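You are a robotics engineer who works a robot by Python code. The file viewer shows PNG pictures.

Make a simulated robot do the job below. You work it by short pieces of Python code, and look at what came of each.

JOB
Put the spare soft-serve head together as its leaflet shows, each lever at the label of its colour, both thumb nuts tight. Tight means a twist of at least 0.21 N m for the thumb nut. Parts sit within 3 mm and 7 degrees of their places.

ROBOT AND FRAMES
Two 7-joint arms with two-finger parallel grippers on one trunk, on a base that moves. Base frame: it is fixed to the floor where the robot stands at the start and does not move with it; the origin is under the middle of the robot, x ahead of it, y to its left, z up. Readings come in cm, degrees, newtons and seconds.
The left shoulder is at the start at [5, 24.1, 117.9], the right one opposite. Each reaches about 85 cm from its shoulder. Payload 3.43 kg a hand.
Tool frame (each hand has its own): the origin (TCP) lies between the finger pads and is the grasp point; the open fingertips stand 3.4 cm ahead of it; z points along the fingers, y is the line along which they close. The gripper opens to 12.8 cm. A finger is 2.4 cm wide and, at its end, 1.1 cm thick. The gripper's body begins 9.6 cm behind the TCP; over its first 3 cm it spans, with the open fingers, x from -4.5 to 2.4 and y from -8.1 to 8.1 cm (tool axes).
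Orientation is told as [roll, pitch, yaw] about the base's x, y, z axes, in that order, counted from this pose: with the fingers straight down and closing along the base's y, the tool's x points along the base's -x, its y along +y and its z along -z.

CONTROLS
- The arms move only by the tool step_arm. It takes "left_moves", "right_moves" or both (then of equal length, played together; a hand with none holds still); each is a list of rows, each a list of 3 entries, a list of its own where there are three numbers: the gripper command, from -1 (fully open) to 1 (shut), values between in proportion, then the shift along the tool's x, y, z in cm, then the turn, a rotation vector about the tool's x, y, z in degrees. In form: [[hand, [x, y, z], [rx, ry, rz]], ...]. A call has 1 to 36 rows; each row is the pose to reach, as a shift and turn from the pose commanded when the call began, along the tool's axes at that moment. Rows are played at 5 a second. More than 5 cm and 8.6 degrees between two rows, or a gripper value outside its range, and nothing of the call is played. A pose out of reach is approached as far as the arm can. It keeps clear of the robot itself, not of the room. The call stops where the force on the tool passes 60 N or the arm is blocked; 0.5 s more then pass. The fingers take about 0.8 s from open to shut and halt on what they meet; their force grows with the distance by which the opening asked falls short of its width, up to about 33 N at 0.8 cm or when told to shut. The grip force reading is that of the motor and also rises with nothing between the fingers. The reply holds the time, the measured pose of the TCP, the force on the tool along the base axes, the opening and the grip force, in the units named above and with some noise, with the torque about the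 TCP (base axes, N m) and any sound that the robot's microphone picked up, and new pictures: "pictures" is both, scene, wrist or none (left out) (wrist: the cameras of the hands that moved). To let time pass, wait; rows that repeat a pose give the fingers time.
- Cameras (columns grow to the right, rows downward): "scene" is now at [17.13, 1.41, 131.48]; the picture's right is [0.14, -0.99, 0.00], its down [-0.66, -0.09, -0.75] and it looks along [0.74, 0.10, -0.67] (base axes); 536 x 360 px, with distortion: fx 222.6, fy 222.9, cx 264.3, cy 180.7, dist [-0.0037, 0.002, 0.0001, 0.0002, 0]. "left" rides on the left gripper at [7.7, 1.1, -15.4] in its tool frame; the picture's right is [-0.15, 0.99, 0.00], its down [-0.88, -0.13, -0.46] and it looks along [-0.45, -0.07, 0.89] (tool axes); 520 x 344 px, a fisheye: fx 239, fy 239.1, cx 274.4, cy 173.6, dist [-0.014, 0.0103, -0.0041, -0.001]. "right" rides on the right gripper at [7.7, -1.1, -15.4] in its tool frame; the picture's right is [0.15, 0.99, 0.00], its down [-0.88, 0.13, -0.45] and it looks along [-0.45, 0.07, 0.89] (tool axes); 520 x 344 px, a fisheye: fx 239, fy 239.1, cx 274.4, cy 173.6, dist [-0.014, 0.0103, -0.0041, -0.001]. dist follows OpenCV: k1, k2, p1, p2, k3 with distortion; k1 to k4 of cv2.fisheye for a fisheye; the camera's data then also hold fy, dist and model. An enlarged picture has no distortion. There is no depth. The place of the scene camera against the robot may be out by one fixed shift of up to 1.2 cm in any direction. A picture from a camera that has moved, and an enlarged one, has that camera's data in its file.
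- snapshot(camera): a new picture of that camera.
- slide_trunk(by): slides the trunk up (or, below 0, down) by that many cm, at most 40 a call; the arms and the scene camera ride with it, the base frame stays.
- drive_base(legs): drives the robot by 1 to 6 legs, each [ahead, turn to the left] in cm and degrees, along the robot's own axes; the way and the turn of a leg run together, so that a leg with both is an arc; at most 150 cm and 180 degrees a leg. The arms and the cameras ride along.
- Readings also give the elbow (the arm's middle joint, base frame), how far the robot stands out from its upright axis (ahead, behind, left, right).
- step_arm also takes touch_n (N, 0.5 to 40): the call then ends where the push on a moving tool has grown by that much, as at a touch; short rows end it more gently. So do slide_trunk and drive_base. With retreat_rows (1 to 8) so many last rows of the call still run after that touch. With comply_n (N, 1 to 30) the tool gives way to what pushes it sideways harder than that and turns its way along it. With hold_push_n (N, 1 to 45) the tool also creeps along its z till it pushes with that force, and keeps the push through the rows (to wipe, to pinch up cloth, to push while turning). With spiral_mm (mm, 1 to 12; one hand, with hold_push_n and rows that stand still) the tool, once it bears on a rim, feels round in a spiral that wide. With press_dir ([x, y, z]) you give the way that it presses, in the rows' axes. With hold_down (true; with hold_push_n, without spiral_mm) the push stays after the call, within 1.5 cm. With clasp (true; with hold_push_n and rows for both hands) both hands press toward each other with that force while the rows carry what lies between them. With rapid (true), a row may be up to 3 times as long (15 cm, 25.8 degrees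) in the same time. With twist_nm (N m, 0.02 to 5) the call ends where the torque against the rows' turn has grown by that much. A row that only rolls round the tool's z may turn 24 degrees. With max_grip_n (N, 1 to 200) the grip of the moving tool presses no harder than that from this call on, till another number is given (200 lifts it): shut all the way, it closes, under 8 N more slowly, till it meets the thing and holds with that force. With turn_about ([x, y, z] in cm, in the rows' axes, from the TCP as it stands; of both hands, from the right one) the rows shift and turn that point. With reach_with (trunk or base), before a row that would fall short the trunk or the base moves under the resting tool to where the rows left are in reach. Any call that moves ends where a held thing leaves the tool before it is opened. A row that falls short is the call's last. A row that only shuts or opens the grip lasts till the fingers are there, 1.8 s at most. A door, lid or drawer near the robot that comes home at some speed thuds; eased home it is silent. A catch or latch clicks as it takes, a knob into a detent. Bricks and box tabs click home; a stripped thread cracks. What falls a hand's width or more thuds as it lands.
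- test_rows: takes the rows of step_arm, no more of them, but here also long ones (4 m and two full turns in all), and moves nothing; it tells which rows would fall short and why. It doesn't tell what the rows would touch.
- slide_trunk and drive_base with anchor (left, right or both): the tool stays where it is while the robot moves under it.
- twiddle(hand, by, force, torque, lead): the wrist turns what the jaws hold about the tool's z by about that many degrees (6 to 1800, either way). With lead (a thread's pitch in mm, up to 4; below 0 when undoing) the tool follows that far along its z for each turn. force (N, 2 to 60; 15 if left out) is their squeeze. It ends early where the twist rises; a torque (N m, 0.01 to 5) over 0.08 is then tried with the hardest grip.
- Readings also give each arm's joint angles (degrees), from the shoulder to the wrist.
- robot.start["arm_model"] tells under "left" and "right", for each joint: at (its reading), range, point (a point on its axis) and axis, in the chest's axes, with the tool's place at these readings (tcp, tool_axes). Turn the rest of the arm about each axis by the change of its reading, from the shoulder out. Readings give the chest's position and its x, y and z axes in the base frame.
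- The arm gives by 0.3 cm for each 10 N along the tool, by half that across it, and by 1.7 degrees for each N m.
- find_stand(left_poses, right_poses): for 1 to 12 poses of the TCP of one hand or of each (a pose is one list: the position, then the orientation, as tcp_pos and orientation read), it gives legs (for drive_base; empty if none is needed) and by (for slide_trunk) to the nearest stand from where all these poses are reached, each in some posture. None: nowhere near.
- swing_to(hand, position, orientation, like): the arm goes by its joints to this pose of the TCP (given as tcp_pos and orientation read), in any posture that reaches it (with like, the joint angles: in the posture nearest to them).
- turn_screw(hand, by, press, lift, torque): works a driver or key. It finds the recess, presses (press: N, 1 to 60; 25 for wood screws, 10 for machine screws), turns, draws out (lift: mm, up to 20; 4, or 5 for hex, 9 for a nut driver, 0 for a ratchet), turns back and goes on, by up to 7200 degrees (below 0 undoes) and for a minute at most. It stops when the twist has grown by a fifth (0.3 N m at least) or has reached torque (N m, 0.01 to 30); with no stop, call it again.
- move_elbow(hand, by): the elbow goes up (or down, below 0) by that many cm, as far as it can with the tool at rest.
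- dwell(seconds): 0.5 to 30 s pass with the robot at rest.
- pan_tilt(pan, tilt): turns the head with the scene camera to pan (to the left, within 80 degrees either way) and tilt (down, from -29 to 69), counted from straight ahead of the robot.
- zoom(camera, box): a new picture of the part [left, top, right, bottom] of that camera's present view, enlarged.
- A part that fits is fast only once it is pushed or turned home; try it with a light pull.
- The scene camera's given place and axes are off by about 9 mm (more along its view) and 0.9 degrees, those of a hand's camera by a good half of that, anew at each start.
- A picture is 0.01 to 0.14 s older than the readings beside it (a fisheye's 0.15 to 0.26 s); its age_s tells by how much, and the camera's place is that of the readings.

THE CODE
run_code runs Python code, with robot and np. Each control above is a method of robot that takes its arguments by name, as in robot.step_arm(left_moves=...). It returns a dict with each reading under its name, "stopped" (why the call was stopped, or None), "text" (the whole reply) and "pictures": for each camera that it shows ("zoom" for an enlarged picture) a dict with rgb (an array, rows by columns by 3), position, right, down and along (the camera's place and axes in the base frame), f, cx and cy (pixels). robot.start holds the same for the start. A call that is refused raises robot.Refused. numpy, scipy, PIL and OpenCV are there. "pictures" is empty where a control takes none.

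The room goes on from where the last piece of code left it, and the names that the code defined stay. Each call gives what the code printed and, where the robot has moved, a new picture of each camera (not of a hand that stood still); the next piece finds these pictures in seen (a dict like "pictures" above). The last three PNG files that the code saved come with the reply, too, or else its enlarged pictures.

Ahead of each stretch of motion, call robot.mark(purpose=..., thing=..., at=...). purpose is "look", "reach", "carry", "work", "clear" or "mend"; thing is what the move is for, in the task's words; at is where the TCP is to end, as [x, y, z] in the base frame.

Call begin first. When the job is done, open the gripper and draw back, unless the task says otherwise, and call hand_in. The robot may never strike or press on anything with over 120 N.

Request:
begin()

```text
The code runs in /workdir/runs/start0.
clock: 0.0
left_tcp_pos: [40.65, 17.1, 111.96]
left_orientation: [-0.1, 0.0, 0.2]
left_ft_force: [-0.4, -0.3, 0.3]
left_torque: [-0.02, -0.03, 0.01]
left_opening: 12.8
left_grip_force: 0.1
left_joint angles: [114.2, 41.4, -87.2, 104.9, 113.0, -103.0, 66.7]
left_elbow: [27.15, 43.44, 128.2]
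right_tcp_pos: [49.0, -13.51, 109.55]
right_orientation: [0.1, -0.1, -0.2]
right_ft_force: [0.7, -0.1, -0.2]
right_torque: [0.0, 0.01, -0.03]
right_opening: 12.8
right_grip_force: 0.0
right_joint angles: [114.5, 28.3, -97.8, 84.7, -69.0, 95.9, -123.9]
right_elbow: [30.95, -36.97, 129.11]
trunk travel left (down, up): [-35.0, 5.1]
robot x, y, heading: [-0.08, 0.05, 0.0]
stands out: [53.7, 28.0, 49.2, 43.7]
chest position: [0.14, 0.13, 117.93]
chest axes: [[1.0, 0.0, 0.0], [0.0, 1.0, 0.0], [0.0, 0.0, 1.0]]
head pan, tilt: [7.9, 41.7]
at 0 s; pictures: scene, right, left
```

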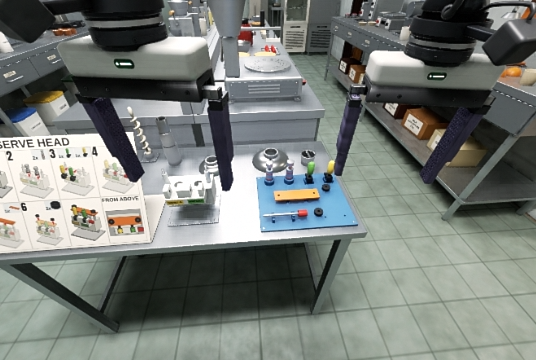

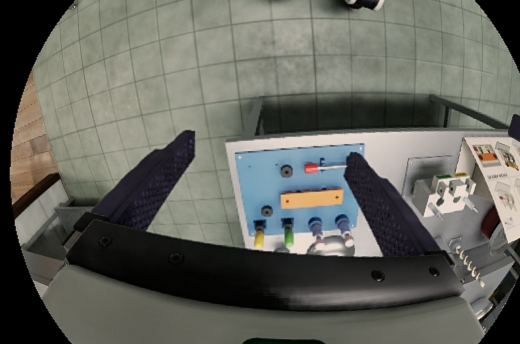

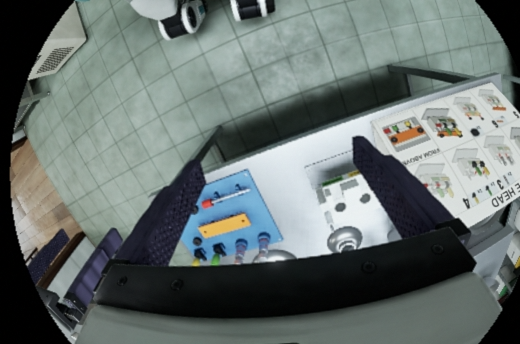

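```python
from PIL import Image
import cv2
print(robot.start.keys())
for k,v in robot.start['pictures'].items():
    print(k,{a:b for a,b in v.items() if a!='rgb'})
print(robot.start['arm_model'])
z1=robot.zoom(camera='scene',box=[0,125,160,255])
z2=robot.zoom(camera='scene',box=[150,140,240,230])
z3=robot.zoom(camera='scene',box=[245,140,365,240])
for z in (z1,z2,z3):
    print({a:(b if a!='rgb' else b.shape) for a,b in z['pictures']['zoom'].items()})
```

```text
dict_keys(['stopped', 'text', 'clock', 'left_tcp_pos', 'left_orientation', 'left_ft_force', 'left_torque', 'left_opening', 'left_grip_force', 'left_joint angles', 'left_elbow', 'right_tcp_pos', 'right_orientation', 'right_ft_force', 'right_torque', 'right_opening', 'right_grip_force', 'right_joint angles', 'right_elbow', 'trunk travel left (down, up)', 'robot x, y, heading', 'stands out', 'chest position', 'chest axes', 'head pan, tilt', 'pictures', 'arm_model'])
scene {'position': array([ 17.13,   1.41, 131.48]), 'right': array([ 0.1378, -0.9905,  0.    ]), 'down': array([-0.6589, -0.0917, -0.7466]), 'along': array([ 0.7395,  0.1029, -0.6652]), 'f': 222.6, 'cx': 264.3, 'cy': 180.7, 'fy': 222.9, 'dist': array([-0.0037,  0.002 ,  0.0001,  0.0002,  0.    ]), 'model': 'radial', 'age_s': 0.086}
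right {'position': array([ 41.18, -14.62, 124.94]), 'right': array([-0.1452,  0.9894,  0.0012]), 'down': array([0.8802, 0.1286, 0.4567]), 'along': array([ 0.4517,  0.0674, -0.8896]), 'f': 239.0, 'cx': 274.4, 'cy': 173.6, 'fy': 239.1, 'dist': array([-0.014 ,  0.0103, -0.0041, -0.001 ]), 'model': 'fisheye', 'age_s': 0.19}
left {'position': array([ 32.97,  18.16, 127.46]), 'right': array([ 0.1425,  0.9898, -0.0014]), 'down': array([ 0.8814, -0.1263,  0.4552]), 'along': array([ 0.4503, -0.0662, -0.8904]), 'f': 239.0, 'cx': 274.4, 'cy': 173.6, 'fy': 239.1, 'dist': array([-0.014 ,  0.0103, -0.0041, -0.001 ]), 'model': 'fisheye', 'age_s': 0.244}
{'left': {'at': [114.23, 41.4, -87.19, 104.88, 112.96, -102.98, 66.73], 'range': [[-66.0, 170.0], [-23.0, 147.0], [-147.0, 147.0], [2.0, 144.0], [-164.0, 164.0], [-115.0, 115.0], [-172.0, 172.0]], 'point': [[5.0, 17.68, 0.0], [5.0, 24.12, 0.0], [11.36, 30.27, 2.86], [27.37, 43.12, 10.18], [32.71, 35.43, 13.1], [40.6, 17.19, 17.72], [40.6, 17.18, 12.22]], 'axis': [[0.0, -1.0, 0.0], [-0.4105, 0.0, 0.9119], [-0.684, -0.6613, -0.3079], [0.4395, -0.0368, -0.8975], [-0.387, 0.8939, -0.2262], [-0.9178, -0.397, 0.0014], [0.0007, 0.002, 1.0]], 'slides': [False, False, False, False, False, False, False], 'tcp': [40.58, 17.15, -5.88], 'tool_axes': [[-1.0, -0.0021, 0.0007], [-0.0021, 1.0, -0.002], [-0.0007, -0.002, -1.0]]}, 'right': {'at': [114.49, 28.33, -97.83, 84.74, -68.98, 95.9, -123.88], 'range': [[-66.0, 170.0], [-23.0, 147.0], [-147.0, 147.0], [2.0, 144.0], [-164.0, 164.0], [-115.0, 115.0], [-172.0, 172.0]], 'point': [[5.0, -17.67, 0.0], [5.0, -24.11, 0.0], [12.45, -28.53, 3.39], [30.8, -37.08, 11.45], [37.64, -30.27, 13.17], [48.98, -13.44, 15.29], [48.98, -13.43, 9.79]], 'axis': [[0.0, -1.0, 0.0], [0.4146, 0.0, -0.91], [0.801, -0.4745, 0.3649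], [-0.3519, 0.1199, 0.9283], [0.5556, 0.8249, 0.1041], [-0.8294, 0.5587, -0.0002], [0.0009, 0.001, -1.0]], 'slides': [False, False, False, False, False, False, False], 'tcp': [49.0, -13.42, -8.31], 'tool_axes': [[-1.0, 0.0015, -0.0009], [0.0015, 1.0, 0.001], [0.0009, 0.001, -1.0]]}}
{'position': array([ 17.13,   1.41, 131.48]), 'right': array([ 0.1378, -0.9905,  0.    ]), 'down': array([-0.6589, -0.0917, -0.7466]), 'along': array([ 0.7395,  0.1029, -0.6652]), 'f': 611.6, 'cx': 752.2, 'cy': 153.0, 'age_s': 0.086, 'rgb': (357, 536, 3)}
{'position': array([ 17.13,   1.41, 131.48]), 'right': array([ 0.1378, -0.9905,  0.    ]), 'down': array([-0.6589, -0.0917, -0.7466]), 'along': array([ 0.7395,  0.1029, -0.6652]), 'f': 883.4, 'cx': 543.2, 'cy': 161.6, 'age_s': 0.086, 'rgb': (357, 536, 3)}
{'position': array([ 17.13,   1.41, 131.48]), 'right': array([ 0.1378, -0.9905,  0.    ]), 'down': array([-0.6589, -0.0917, -0.7466]), 'along': array([ 0.7395,  0.1029, -0.6652]), 'f': 796.2, 'cx': 122.2, 'cy': 145.3, 'age_s': 0.086, 'rgb': (357, 536, 3)}
at 0 s; pictures: 002_zoom.png, 003_zoom.png, 004_zoom.png
```

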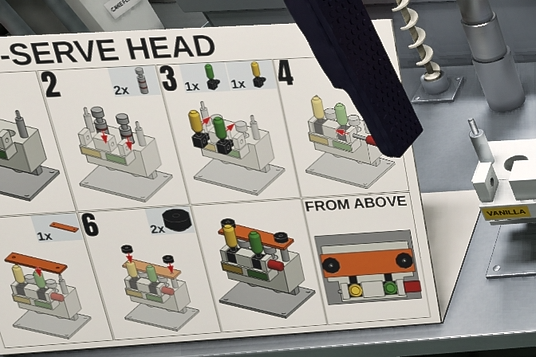

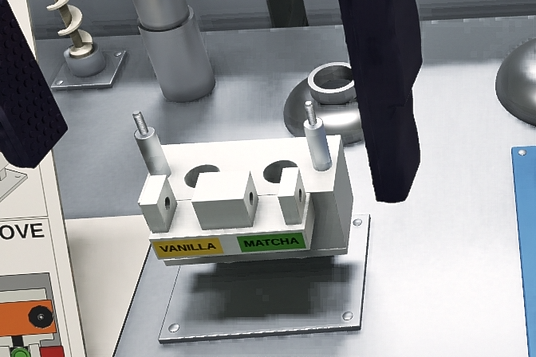

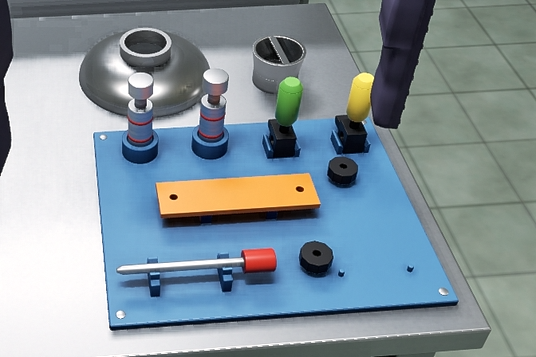

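```python
robot.mark(purpose='look',thing='leaflet',at=[40.65,17.1,111.96])
r=robot.pan_tilt(pan=30,tilt=42)
print(r['text'])
```

```text
clock: 1.3
left_tcp_pos: [40.65, 17.1, 111.96]
left_orientation: [-0.1, 0.0, 0.2]
left_ft_force: [1.2, -0.6, -0.3]
left_torque: [-0.02, 0.02, -0.02]
left_opening: 12.8
left_grip_force: 0.1
left_joint angles: [114.2, 41.4, -87.2, 104.9, 113.0, -103.0, 66.7]
left_elbow: [27.15, 43.44, 128.2]
right_tcp_pos: [49.0, -13.51, 109.55]
right_orientation: [0.1, 0.0, -0.2]
right_ft_force: [0.1, 0.4, 0.1]
right_torque: [0.01, 0.0, -0.01]
right_opening: 12.8
right_grip_force: 0.1
right_joint angles: [114.5, 28.3, -97.8, 84.7, -69.0, 95.9, -123.9]
right_elbow: [30.95, -36.97, 129.11]
trunk travel left (down, up): [-35.0, 5.1]
robot x, y, heading: [-0.08, 0.05, 0.0]
stands out: [53.7, 28.0, 49.2, 43.7]
chest position: [0.14, 0.13, 117.93]
chest axes: [[1.0, 0.0, 0.0], [0.0, 1.0, 0.0], [0.0, 0.0, 1.0]]
head pan, tilt: [30.0, 42.0]
at 1 s; pictures: scene
```

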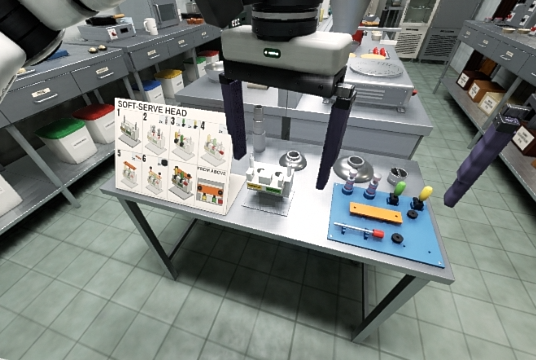

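```python
def zm(cam,box,name=None,scale=2):
    z=robot.zoom(camera=cam,box=list(box))['pictures']['zoom']
    if name:
        im=Image.fromarray(z['rgb']); im=im.resize((im.width*scale,im.height*scale),Image.LANCZOS); im.save(name)
    return z
L0=zm('scene',[105,90,245,220],'a.png')
L1=zm('scene',[112,105,182,155],'b.png')
L2=zm('scene',[165,110,235,170],'c.png')
```

```text
at 1 s; pictures: a.png, b.png, c.png
```

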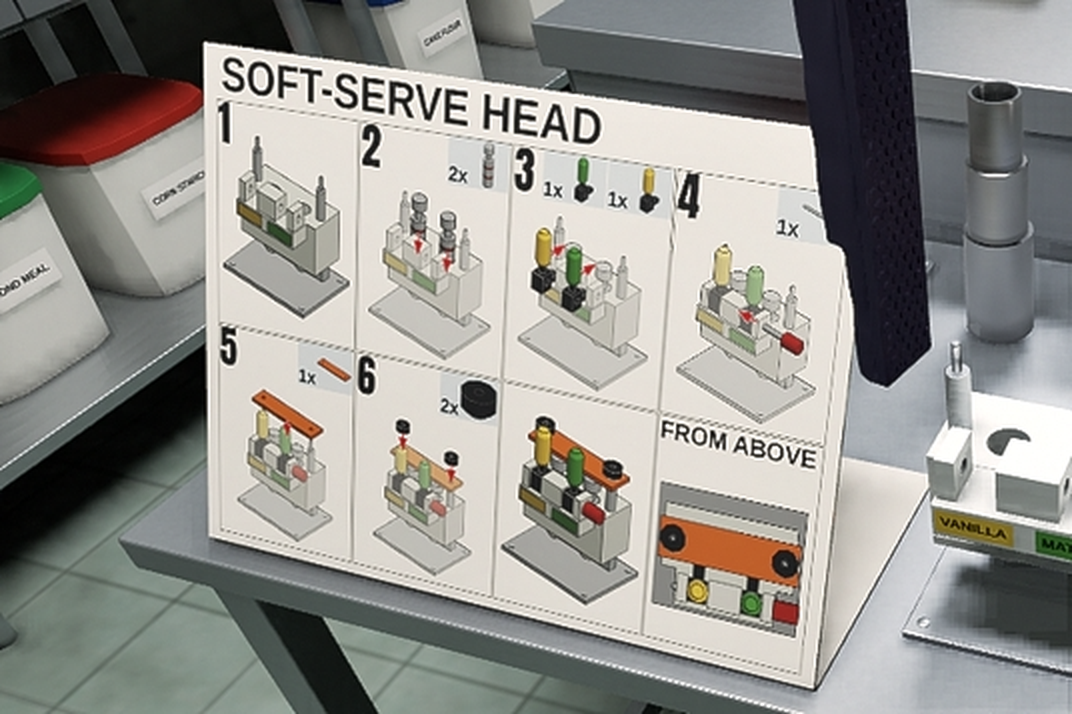

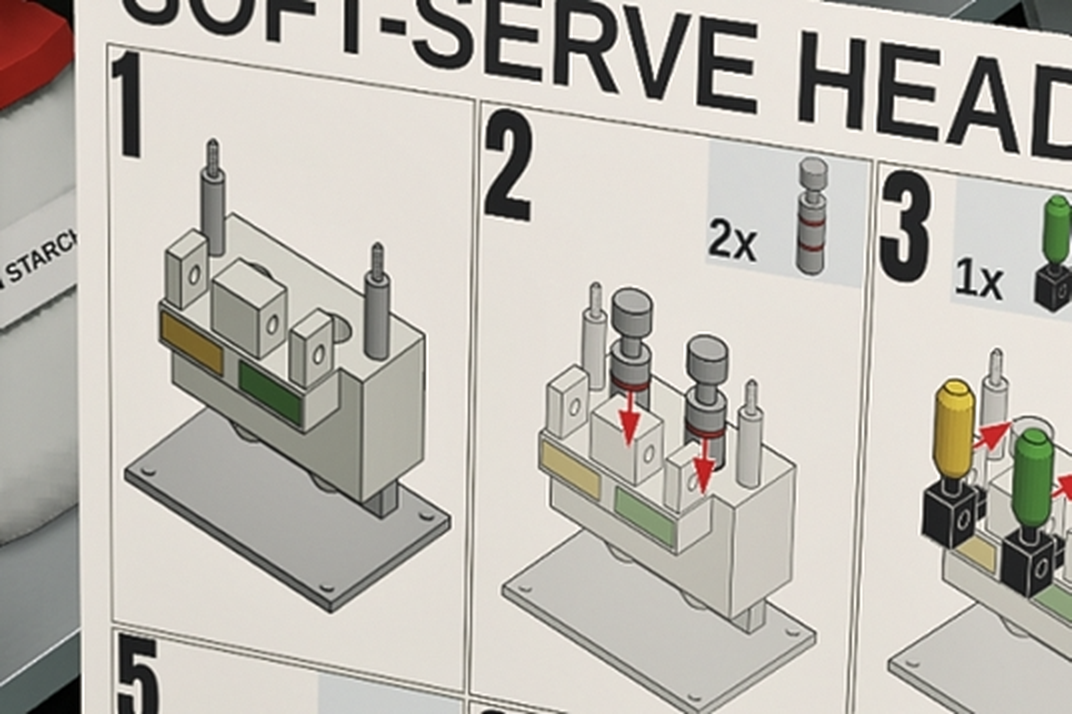

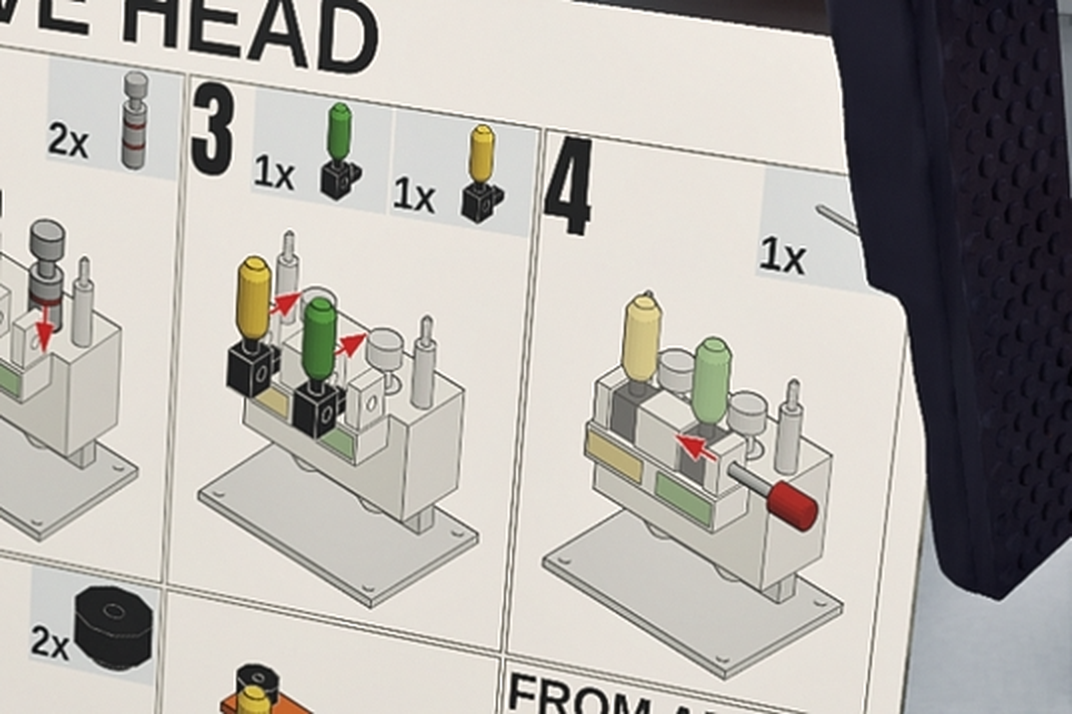

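```python
L1=zm('scene',[112,145,172,200],'a.png')
L2=zm('scene',[165,155,230,212],'b.png')
L2=zm('scene',[166,115,206,165],'c.png')
```

```text
at 1 s; pictures: a.png, b.png, c.png
```

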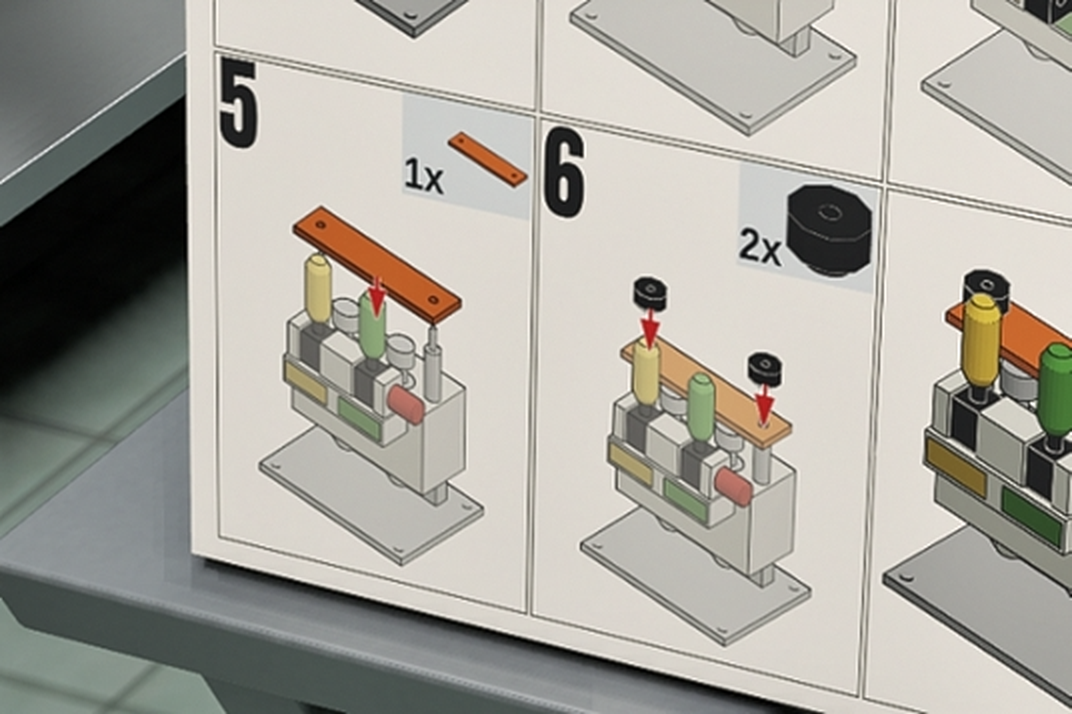

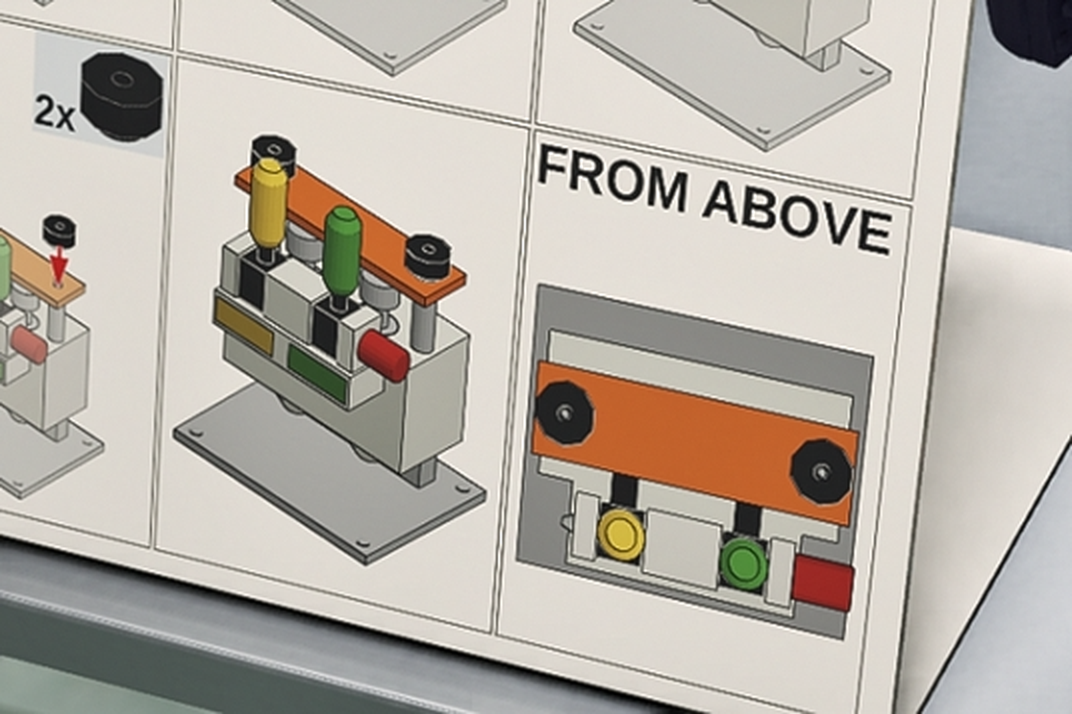

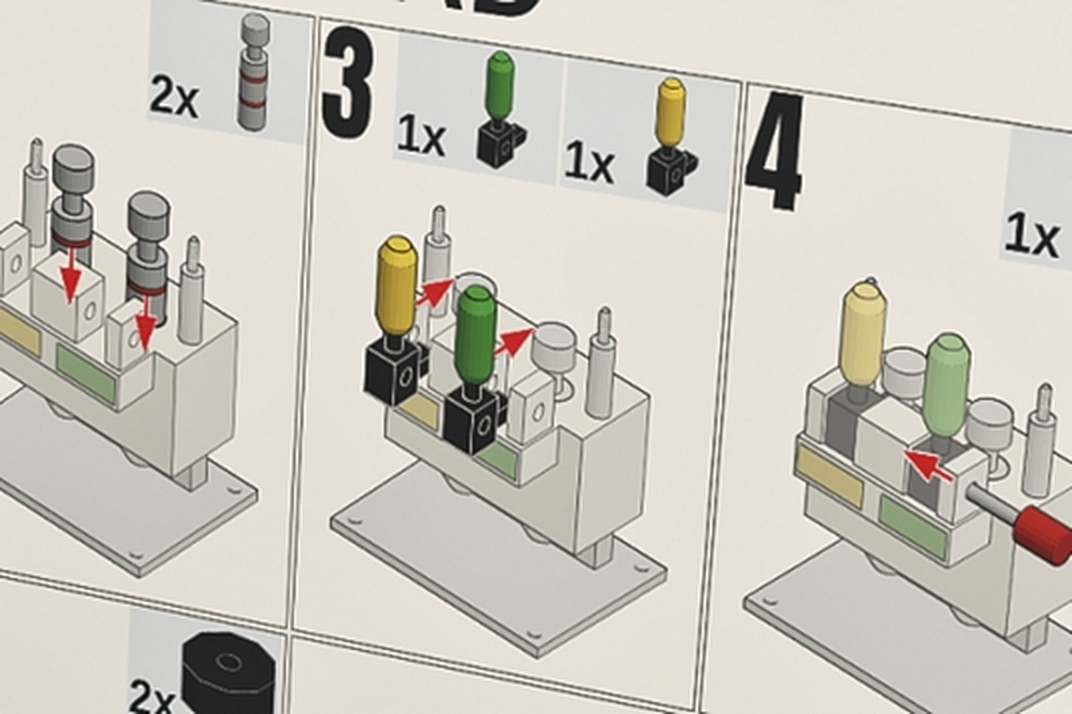

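```python
A1=zm('scene',[235,150,305,220],'a.png')
A2=zm('scene',[335,168,435,228],'b.png')
A3=zm('scene',[325,195,445,270],'c.png')
```

```text
at 1 s; pictures: a.png, b.png, c.png
```

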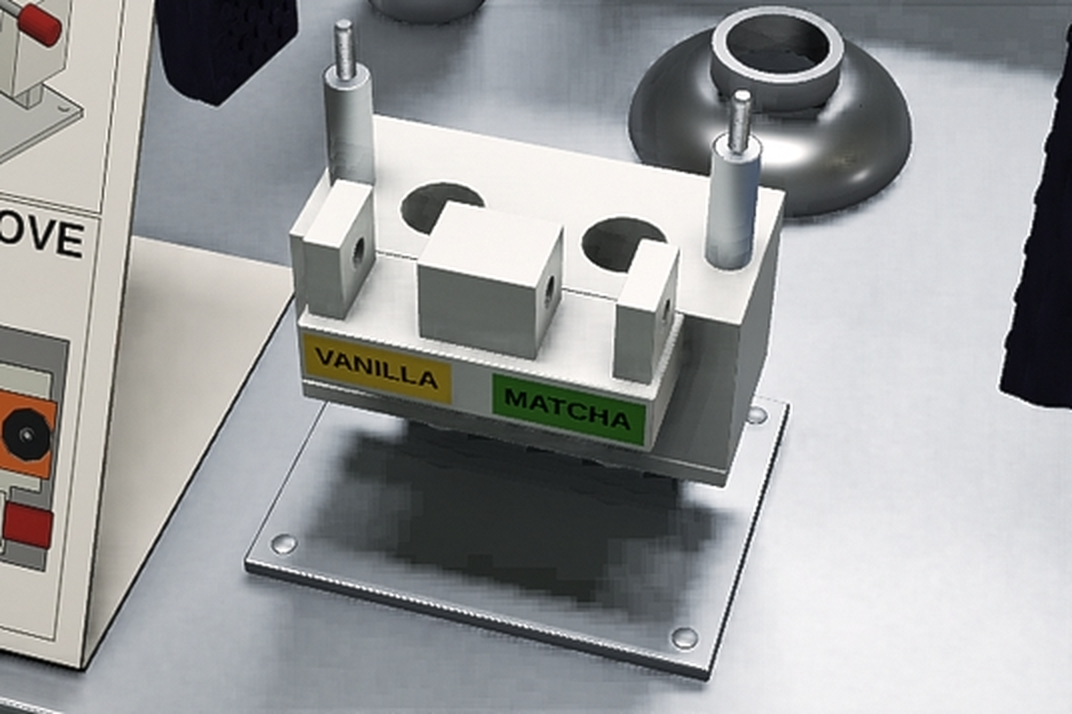

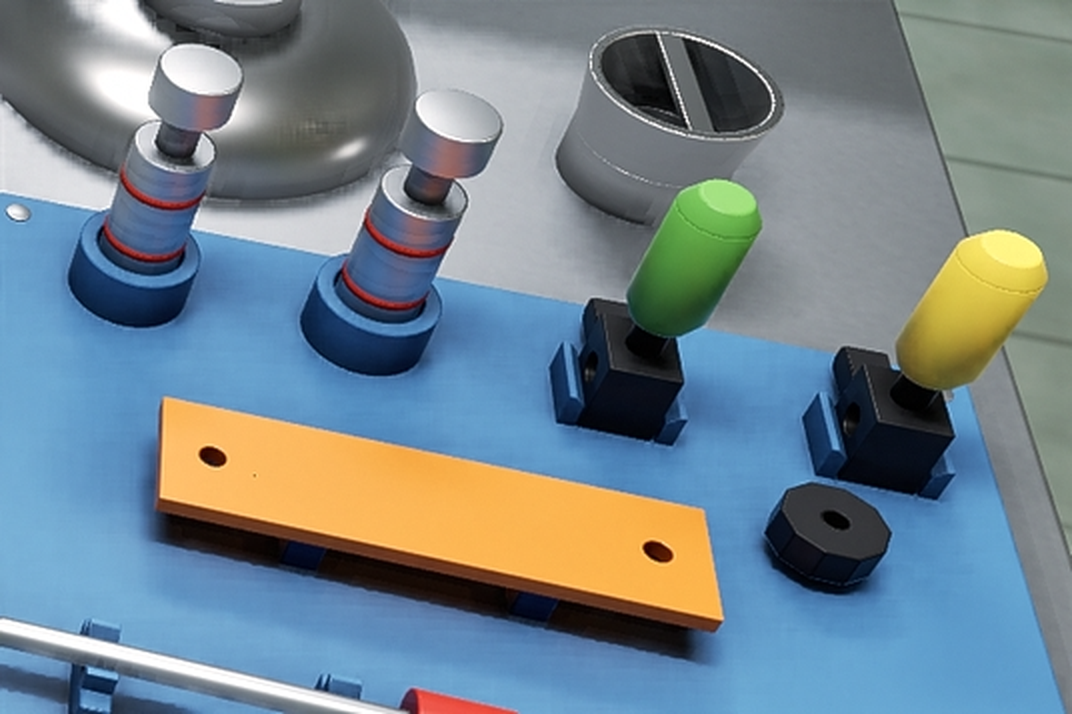

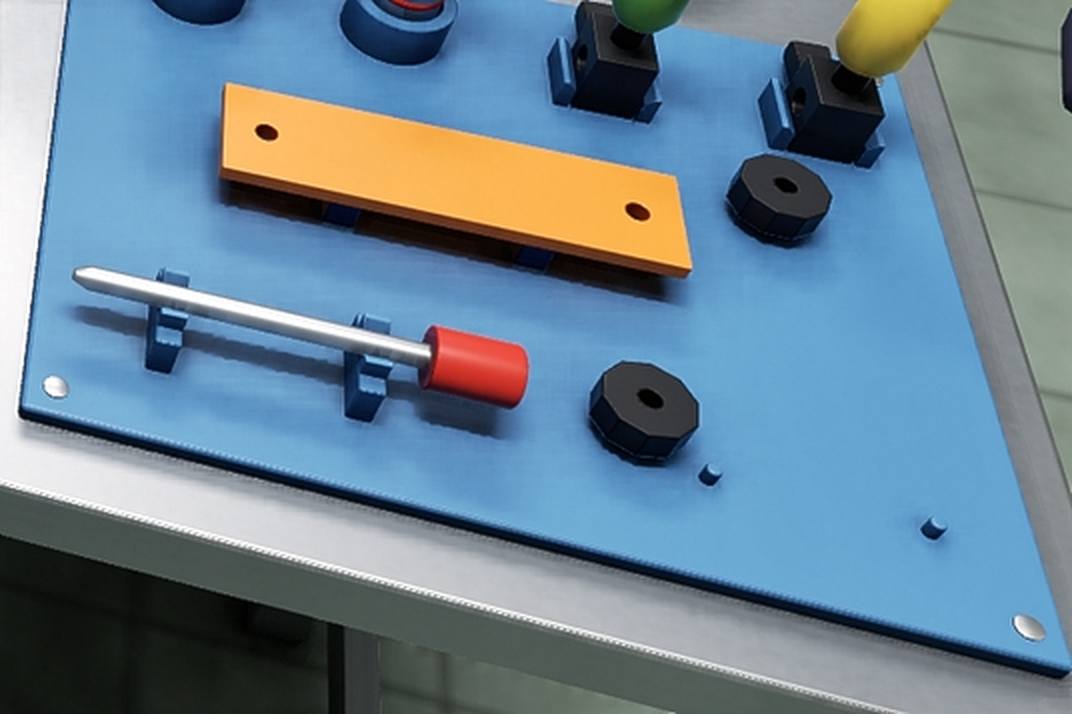

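```python
import pickle
def ray(p,u,v):
    x=(u-p['cx'])/p['f']; y=(v-p['cy'])/p.get('fy',p['f'])
    m=p.get('model')
    if m=='fisheye':
        td=np.hypot(x,y); k=p['dist']; t=td
        for _ in range(20):
            t=td/(1+k[0]*t**2+k[1]*t**4+k[2]*t**6+k[3]*t**8)
        s=np.sin(t)/max(td,1e-9); d=np.array([x*s,y*s,np.cos(t)])
    elif m=='radial':
        K=np.array([[p['f'],0,p['cx']],[0,p['fy'],p['cy']],[0,0,1]])
        q=cv2.undistortPoints(np.array([[[u,v]]],float),K,np.array(p['dist']))[0,0]; d=np.array([q[0],q[1],1])
    else: d=np.array([x,y,1.])
    w=d[0]*np.array(p['right'])+d[1]*np.array(p['down'])+d[2]*np.array(p['along'])
    return np.array(p['position'],float),w/np.linalg.norm(w)
def proj(p,P):
    d=np.array(P,float)-p['position']; c=np.array([d@p['right'],d@p['down'],d@p['along']])
    if p.get('model')=='fisheye':
        rr=np.hypot(c[0],c[1]); t=np.arctan2(rr,c[2]); k=p['dist']; td=t*(1+k[0]*t**2+k[1]*t**4+k[2]*t**6+k[3]*t**8)
        return np.array([p['cx']+p['f']*td*c[0]/rr,p['cy']+p['fy']*td*c[1]/rr])
    return np.array([p['cx']+p['f']*c[0]/c[2],p['cy']+p.get('fy',p['f'])*c[1]/c[2]])
def tri(rays):
    A=np.zeros((3,3));b=np.zeros(3)
    for o,d in rays:
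        M=np.eye(3)-np.outer(d,d);A+=M;b+=M@o
    P=np.linalg.solve(A,b)
    return P,[round(float(np.linalg.norm(np.cross(P-o,d))),2) for o,d in rays]
def onz(p,u,v,z):
    o,d=ray(p,u,v); return o+d*(z-o[2])/d[2]
def r2(p,u,v,s=2): # pixel in s-times enlarged saved image
    return ray(p,(u+.5)/s-.5,(v+.5)/s-.5)
B1=zm('right',[225,135,375,255],'a.png')
B2=zm('right',[395,145,495,245],'b.png')
B3=zm('left',[290,140,390,240],'c.png')
for z in (B1,B2,B3): print({a:(b if a!='rgb' else b.shape) for a,b in z.items()})
```

```text
{'position': array([ 41.18, -14.62, 124.94]), 'right': array([-0.1451,  0.9894,  0.0012]), 'down': array([0.8802, 0.1285, 0.4567]), 'along': array([ 0.4517,  0.0674, -0.8896]), 'f': 755.7, 'cx': 165.2, 'cy': 182.0, 'age_s': 0.216, 'rgb': (520, 520, 3)}
{'position': array([ 41.18, -14.62, 124.94]), 'right': array([-0.1451,  0.9894,  0.0012]), 'down': array([0.8802, 0.1285, 0.4567]), 'along': array([ 0.4517,  0.0674, -0.8896]), 'f': 606.6, 'cx': -337.4, 'cy': 174.3, 'age_s': 0.216, 'rgb': (520, 520, 3)}
{'position': array([ 32.97,  18.16, 127.46]), 'right': array([ 0.1425,  0.9898, -0.0015]), 'down': array([ 0.8814, -0.1262,  0.4552]), 'along': array([ 0.4503, -0.0662, -0.8904]), 'f': 1087.6, 'cx': -71.1, 'cy': 174.2, 'age_s': 0.237, 'rgb': (520, 520, 3)}
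at 1 s; pictures: a.png, b.png, c.png
```

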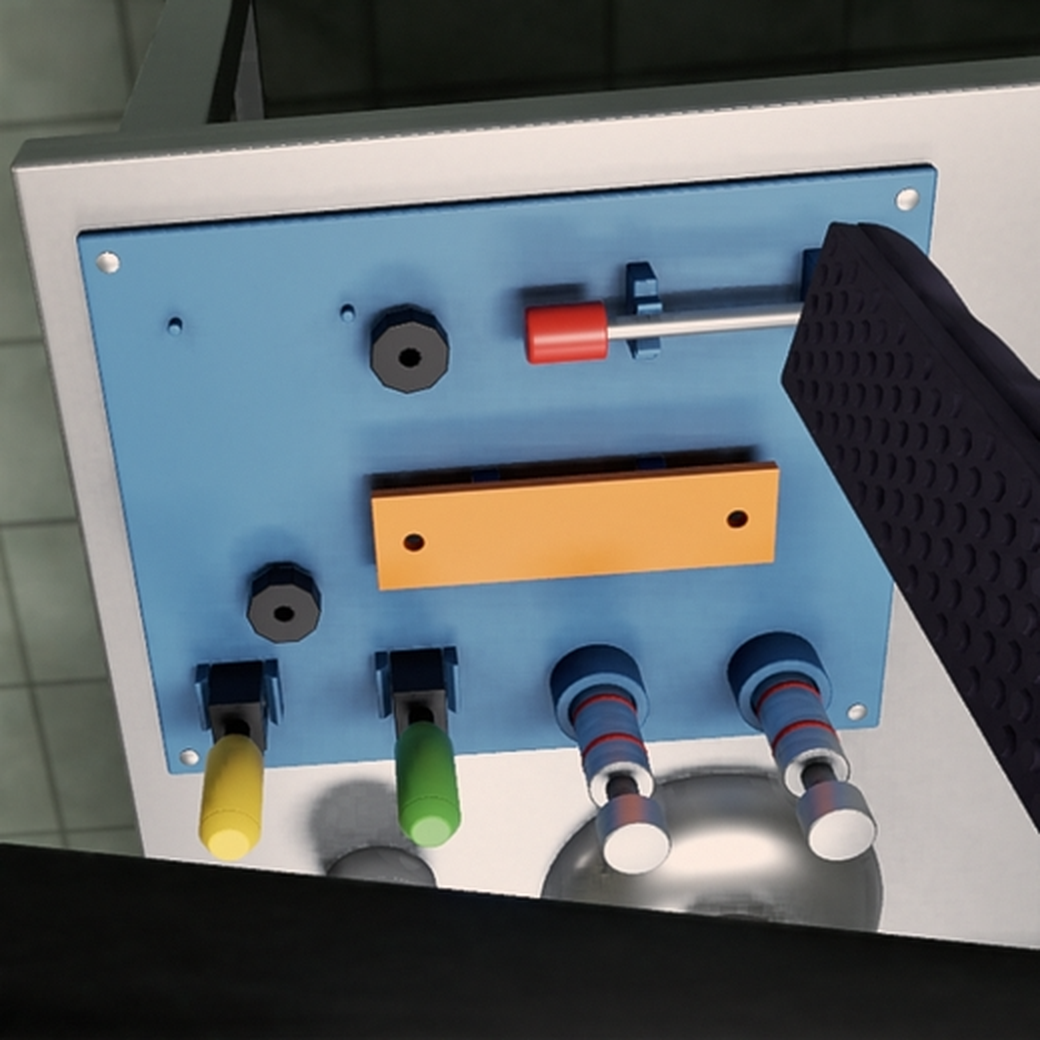

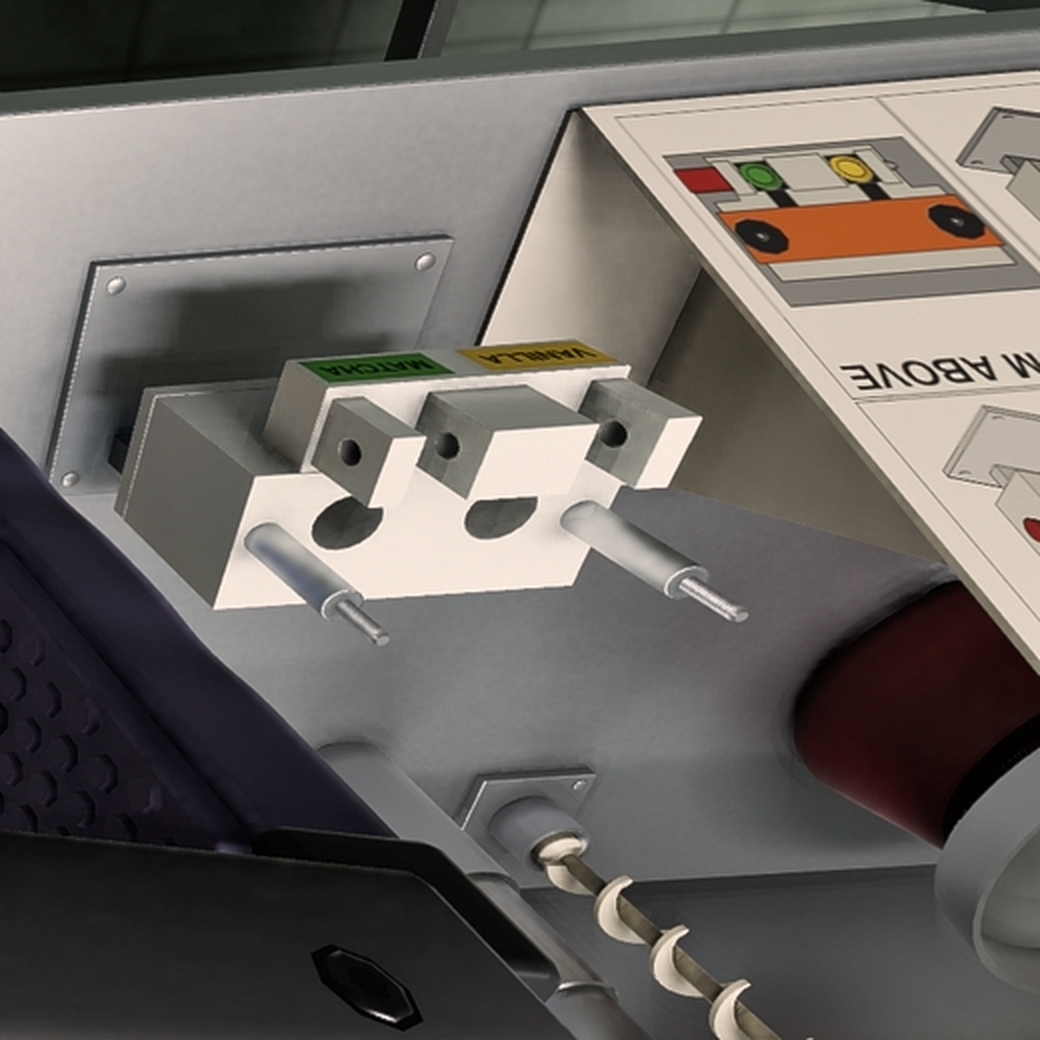

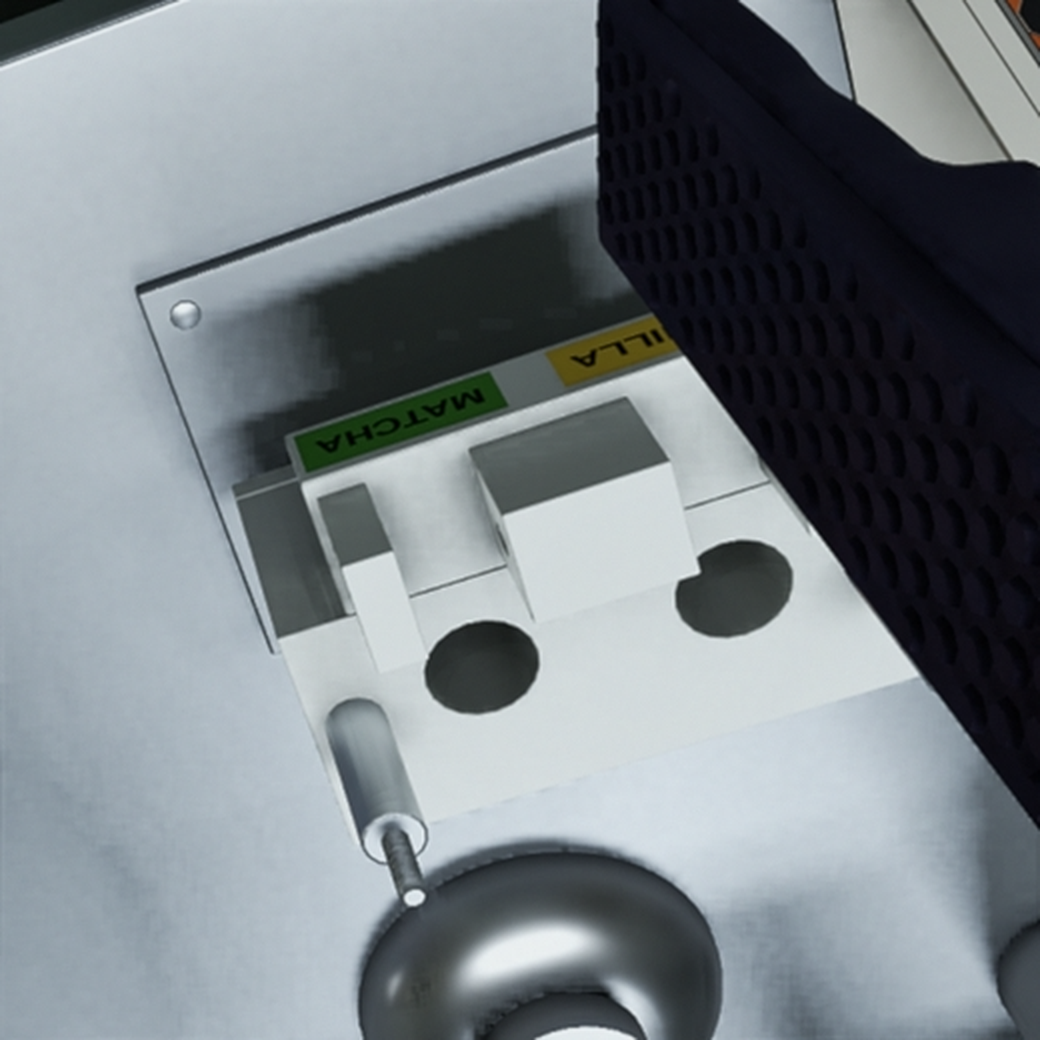

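```python
B4=zm('left',[180,160,295,275],'a.png')
obs={
'studR':[(A1,741,95),(B2,383,639),(B3,414,897)],
'studL':[(A1,344,24),(B2,742,616)],
'shR':[(A1,737,147),(B2,342,604),(B3,395,839)],
'shL':[(A1,347,77),(B2,686,582)],
'boreR':[(A1,623,244),(B2,347,524),(B3,482,667)],
'boreL':[(A1,443,208),(B2,501,514),(B3,734,588)],
'bsFR':[(A1,684,637),(B2,115,286),(B3,185,314)],
'bsFL':[(A1,284,544),(B2,425,262)],
'bsBR':[(A1,756,415),(B2,69,480)],
'midFRt':[(A1,535,287),(B2,495,431),(B3,503,515)],
'midFLt':[(A1,418,263),(B2,597,425),(B3,668,461)],
'midBRt':[(A1,563,226),(B2,467,499),(B3,536,622)],
'midBLt':[(A1,449,202),(B3,699,572)],
'midFRb':[(A1,535,359),(B2,431,392),(B3,470,450)],
'midFLb':[(A1,420,335),(B2,526,386),(B3,627,397)],
'rFRt':[(A1,649,312),(B2,393,438),(B3,343,566)],
'rFLt':[(A1,615,305),(B2,425,435),(B3,391,551)],
'rBRt':[(A1,678,246),(B2,367,508),(B3,380,673)],
'rFRb':[(A1,646,382),(B2,333,401),(B3,318,497)],
'bodyFR':[(A1,741,324),(B2,256,476),(B3,279,638)],
'bodyBR':[(A1,785,191),(B2,215,609)],
'holeR':[(A1,668,310),(B2,350,452)],
'holeM':[(A1,550,291),(B2,446,445)],
'holeL':[(A1,360,249),(B2,613,434)],
'v1':[(A2,200,70),(B1,841,834)],
'v2':[(A2,458,117),(B1,637,847)],
'green':[(A2,724,199),(B1,431,831)],
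'yellow':[(A2,1005,251),(B1,229,845)],
'barL':[(A2,212,456),(B1,737,519)],
'barR':[(A2,657,551),(B1,414,542)],
'nutB':[(A2,835,519),(B1,284,613)],
'nutF':[(A3,650,398),(B1,410,357)],
'tFL':[(A3,55,386),(B1,907,199)],
'tFR':[(A3,1029,627),(B1,107,262)],
'tBL':[(A2,18,212),(B1,856,712)],
}
for k,v in obs.items():
    P,e=tri([r2(*o) for o in v]); print(k,P.round(2),e)
```

```text
studR [63.38 24.51 93.6 ] [0.34, 0.56, 0.52]
studL [60.19 35.08 93.95] [0.3, 0.3]
shR [63.41 24.51 91.77] [0.35, 0.58, 0.55]
shL [60.21 35.08 92.11] [0.27, 0.27]
boreR [62.41 27.37 87.72] [0.3, 0.52, 0.49]
boreL [61.09 32.77 87.79] [0.29, 0.5, 0.46]
bsFR [58.07 22.51 77.2 ] [0.29, 0.58, 0.58]
bsFL [54.48 34.41 77.91] [0.25, 0.25]
bsBR [66.86 23.87 78.24] [0.24, 0.24]
midFRt [56.66 27.17 90.51] [0.26, 0.54, 0.51]
midFLt [55.91 30.4  90.51] [0.23, 0.51, 0.46]
midBRt [59.3  27.78 90.52] [0.29, 0.53, 0.52]
midBLt [60.13 31.82 89.13] [0.15, 0.15]
midFRb [56.66 27.15 87.87] [0.28, 0.55, 0.55]
midFLb [55.95 30.43 87.8 ] [0.24, 0.53, 0.49]
rFRt [57.45 24.06 90.39] [0.22, 0.53, 0.51]
rFLt [57.17 24.98 90.47] [0.25, 0.55, 0.53]
rBRt [60.18 24.63 90.46] [0.3, 0.53, 0.51]
rFRb [57.52 24.05 87.71] [0.24, 0.51, 0.47]
bodyFR [60.95 22.92 87.72] [0.37, 0.57, 0.57]
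bodyBR [66.04 23.48 88.5 ] [0.25, 0.25]
holeR [58.12 23.5  89.82] [0.3, 0.3]
holeM [57.45 26.79 89.62] [0.26, 0.26]
holeL [56.23 32.21 89.66] [0.31, 0.31]
v1 [75.2   7.6  87.61] [0.21, 0.21]
v2 [76.38  0.87 87.92] [0.15, 0.15]
green [76.86 -5.95 87.64] [0.1, 0.1]
yellow [ 78.23 -12.52  87.78] [0.05, 0.05]
barL [67.66  3.65 80.74] [0.12, 0.12]
barR [69.89 -7.42 81.15] [0.05, 0.05]
nutB [ 73.57 -11.48  81.09] [0.04, 0.04]
nutF [63.07 -8.72 80.55] [0.0, 0.0]
tFL [56.13  6.81 78.39] [0.11, 0.11]
tFR [ 61.7  -19.07  79.08] [0.11, 0.11]
tBL [76.87 11.45 78.88] [0.22, 0.22]
at 1 s; pictures: a.png
```

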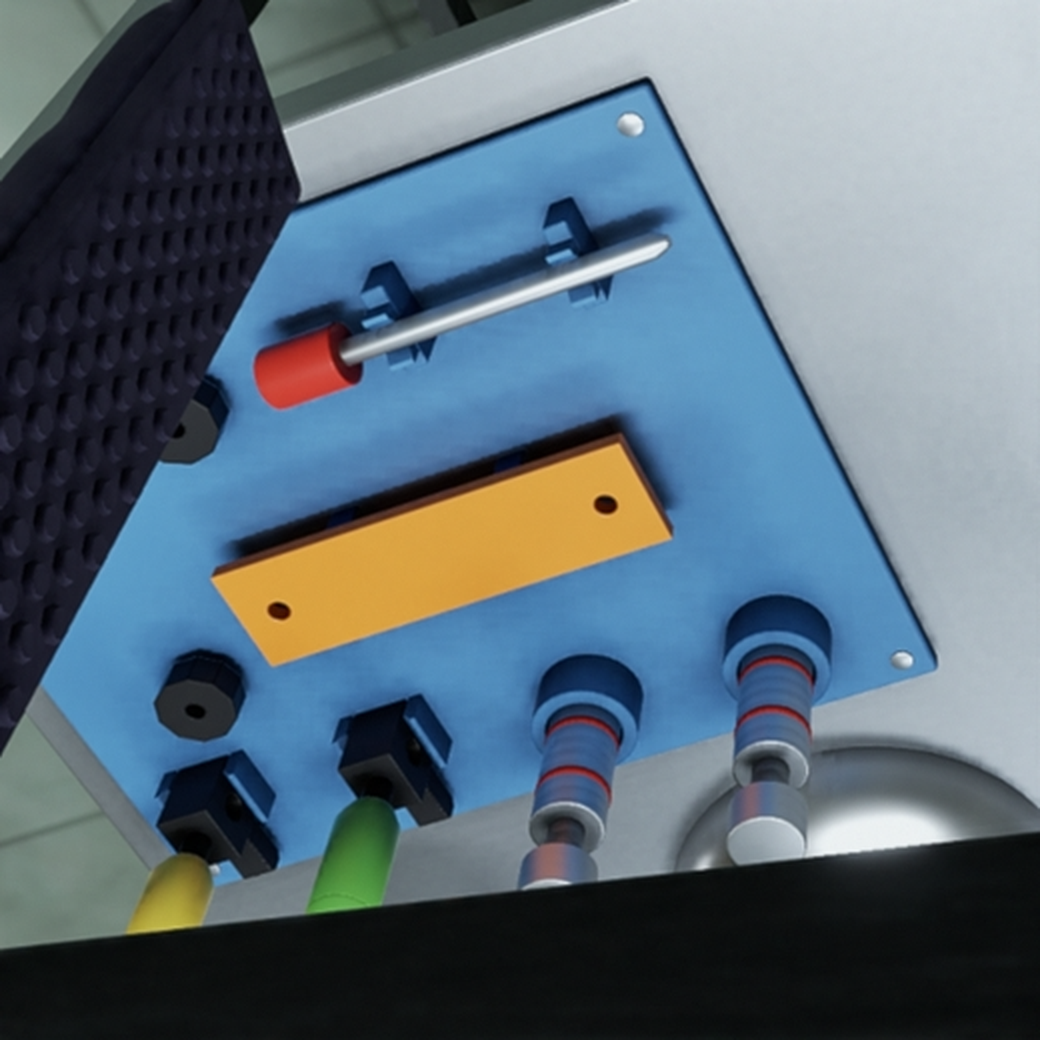

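```python
from scipy.spatial.transform import Rotation as Rot
from scipy.optimize import least_squares
for z in (A1,A2,A3,L0): z['cam']='scene'
for z in (B1,B2): z['cam']='right'
for z in (B3,B4): z['cam']='left'
obs['v1'].append((B4,766,842)); obs['barL'].append((B4,605,504)); obs['barR'].append((B4,279,610)); obs['nutB'].append((B4,196,711)); obs['tFL'].append((B4,630,124)); obs['tBL'].append((B4,902,660))
obs['barFL']=[(A2,160,497),(B1,778,468),(B4,621,441)]
obs['barFR']=[(A2,723,620),(B1,372,498),(B4,213,577)]
obs['barBL']=[(A2,164,397),(B1,774,562),(B4,672,538)]
obs['barBR']=[(A2,705,509),(B1,380,590),(B4,274,666)]
obs['pintip']=[(A3,75,275),(B4,670,242)]
obs['tBR']=[(B1,189,757),(B4,213,870)]
del obs['midBLt']
CE={'scene':np.zeros(6),'left':np.zeros(6),'right':np.zeros(6)}
def corr(p,ce=None):
    e=(ce or CE)[p['cam']]
    R=np.array([p['right'],p['down'],p['along']]).T
    U,_,Vt=np.linalg.svd(R);R=U@Vt
    q=dict(p); q['position']=np.array(p['position'])+R@e[:3]
    R2=R@Rot.from_rotvec(np.radians(e[3:])).as_matrix()
    q['right'],q['down'],q['along']=R2.T
    return q
def ba(obs,extra=None,sig=1.0):
    keys=list(obs); P0=np.array([tri([r2(corr(o[0]),*o[1:]) for o in obs[k]])[0] for k in keys])
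    cams=['scene','left','right']
    def f(x):
        ce={c:x[6*i:6*i+6] for i,c in enumerate(cams)}; P=x[18:].reshape(-1,3); res=[]; cache={}
        for k,Pk in zip(keys,P):
            for p,u,v in obs[k]:
                if id(p) not in cache: cache[id(p)]=corr(p,ce)
                res+=list(((proj(cache[id(p)],Pk)+.5)*2-.5-[u,v])/sig)
        res+=list(ce['scene']/[.7,.7,.9,.55,.55,.55])+list(ce['left']/[.3,.3,.4,.3,.3,.3])+list(ce['right']/[.3,.3,.4,.3,.3,.3])
        if extra: res+=extra(dict(zip(keys,P)),ce)
        return np.array(res)
    s=least_squares(f,np.r_[np.concatenate([CE[c] for c in cams]),P0.ravel()],loss='soft_l1',f_scale=2)
    return {c:s.x[6*i:6*i+6] for i,c in enumerate(cams)},dict(zip(keys,s.x[18:].reshape(-1,3))),s
def ex(P,ce):
    r=[]
    for g in (['tFL','tFR','tBL','tBR'],['bsFR','bsFL','bsBR'],['studR','studL'],['shR','shL'],['barFL','barFR','barBL','barBR','barL','barR']):
        zz=np.array([P[k][2] for k in g]); r+=list((zz-zz.mean())/.02)
    return r
ce,P,s=ba(obs,ex,1.2)
print({k:v.round(2) for k,v in ce.items()},np.sqrt(np.mean(s.fun**2)))
for k,v in P.items(): print(k,v.round(2))
for a,b in (('studR','studL'),('barR','barL'),('tFR','tFL'),('bsFR','bsFL'),('boreR','boreL'),('barFR','barFL')):
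    d=P[b]-P[a]; print(a,b,np.linalg.norm(d).round(2),np.degrees(np.arctan2(-d[0],d[1])).round(2))
```

```text
{'scene': array([ 0.41, -0.06,  0.59, -0.13, -0.73, -0.12]), 'left': array([-0.07, -0.45, -0.22,  0.14, -0.28,  0.38]), 'right': array([ 0.  ,  0.36,  0.1 , -0.1 ,  0.19,  0.05])} 0.5682007544719448
studR [63.36 24.64 93.48]
studL [60.72 35.95 93.48]
shR [63.41 24.66 91.64]
shL [60.73 35.94 91.64]
boreR [62.34 27.5  87.63]
boreL [61.05 32.94 87.67]
bsFR [57.94 22.65 77.21]
bsFL [54.95 35.36 77.21]
bsBR [67.74 24.93 77.21]
midFRt [56.62 27.32 90.41]
midFLt [55.87 30.55 90.41]
midBRt [59.28 27.94 90.41]
midFRb [56.62 27.31 87.78]
midFLb [55.9  30.58 87.71]
rFRt [57.38 24.16 90.34]
rFLt [57.12 25.11 90.39]
rBRt [60.12 24.76 90.37]
rFRb [57.41 24.16 87.67]
bodyFR [60.9  23.07 87.63]
bodyBR [66.83 24.41 87.75]
holeR [58.71 24.28 89.24]
holeM [57.97 27.57 89.09]
holeL [56.73 33.04 89.16]
v1 [76.59  8.47 86.41]
v2 [78.12  1.64 86.46]
green [78.91 -5.38 85.92]
yellow [ 80.73 -12.22  85.72]
barL [68.82  4.39 79.45]
barR [71.46 -6.92 79.45]
nutB [ 75.49 -11.09  79.15]
nutF [64.25 -8.27 79.12]
tFL [56.8   7.46 77.48]
tFR [ 62.96 -18.91  77.48]
tBL [78.3  12.45 77.48]
barFL [66.56  5.29 79.44]
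barFR [69.83 -8.7  79.44]
barBL [70.43  6.19 79.45]
barBR [73.73 -7.82 79.45]
pintip [59.98  8.17 79.1 ]
tBR [ 84.5  -13.87  77.48]
studR studL 11.61 13.16
barR barL 11.61 13.1
tFR tFL 27.08 13.15
bsFR bsFL 13.05 13.24
boreR boreL 5.59 13.38
barFR barFL 14.37 13.17
at 1 s; pictures: none, as the robot has not moved
```

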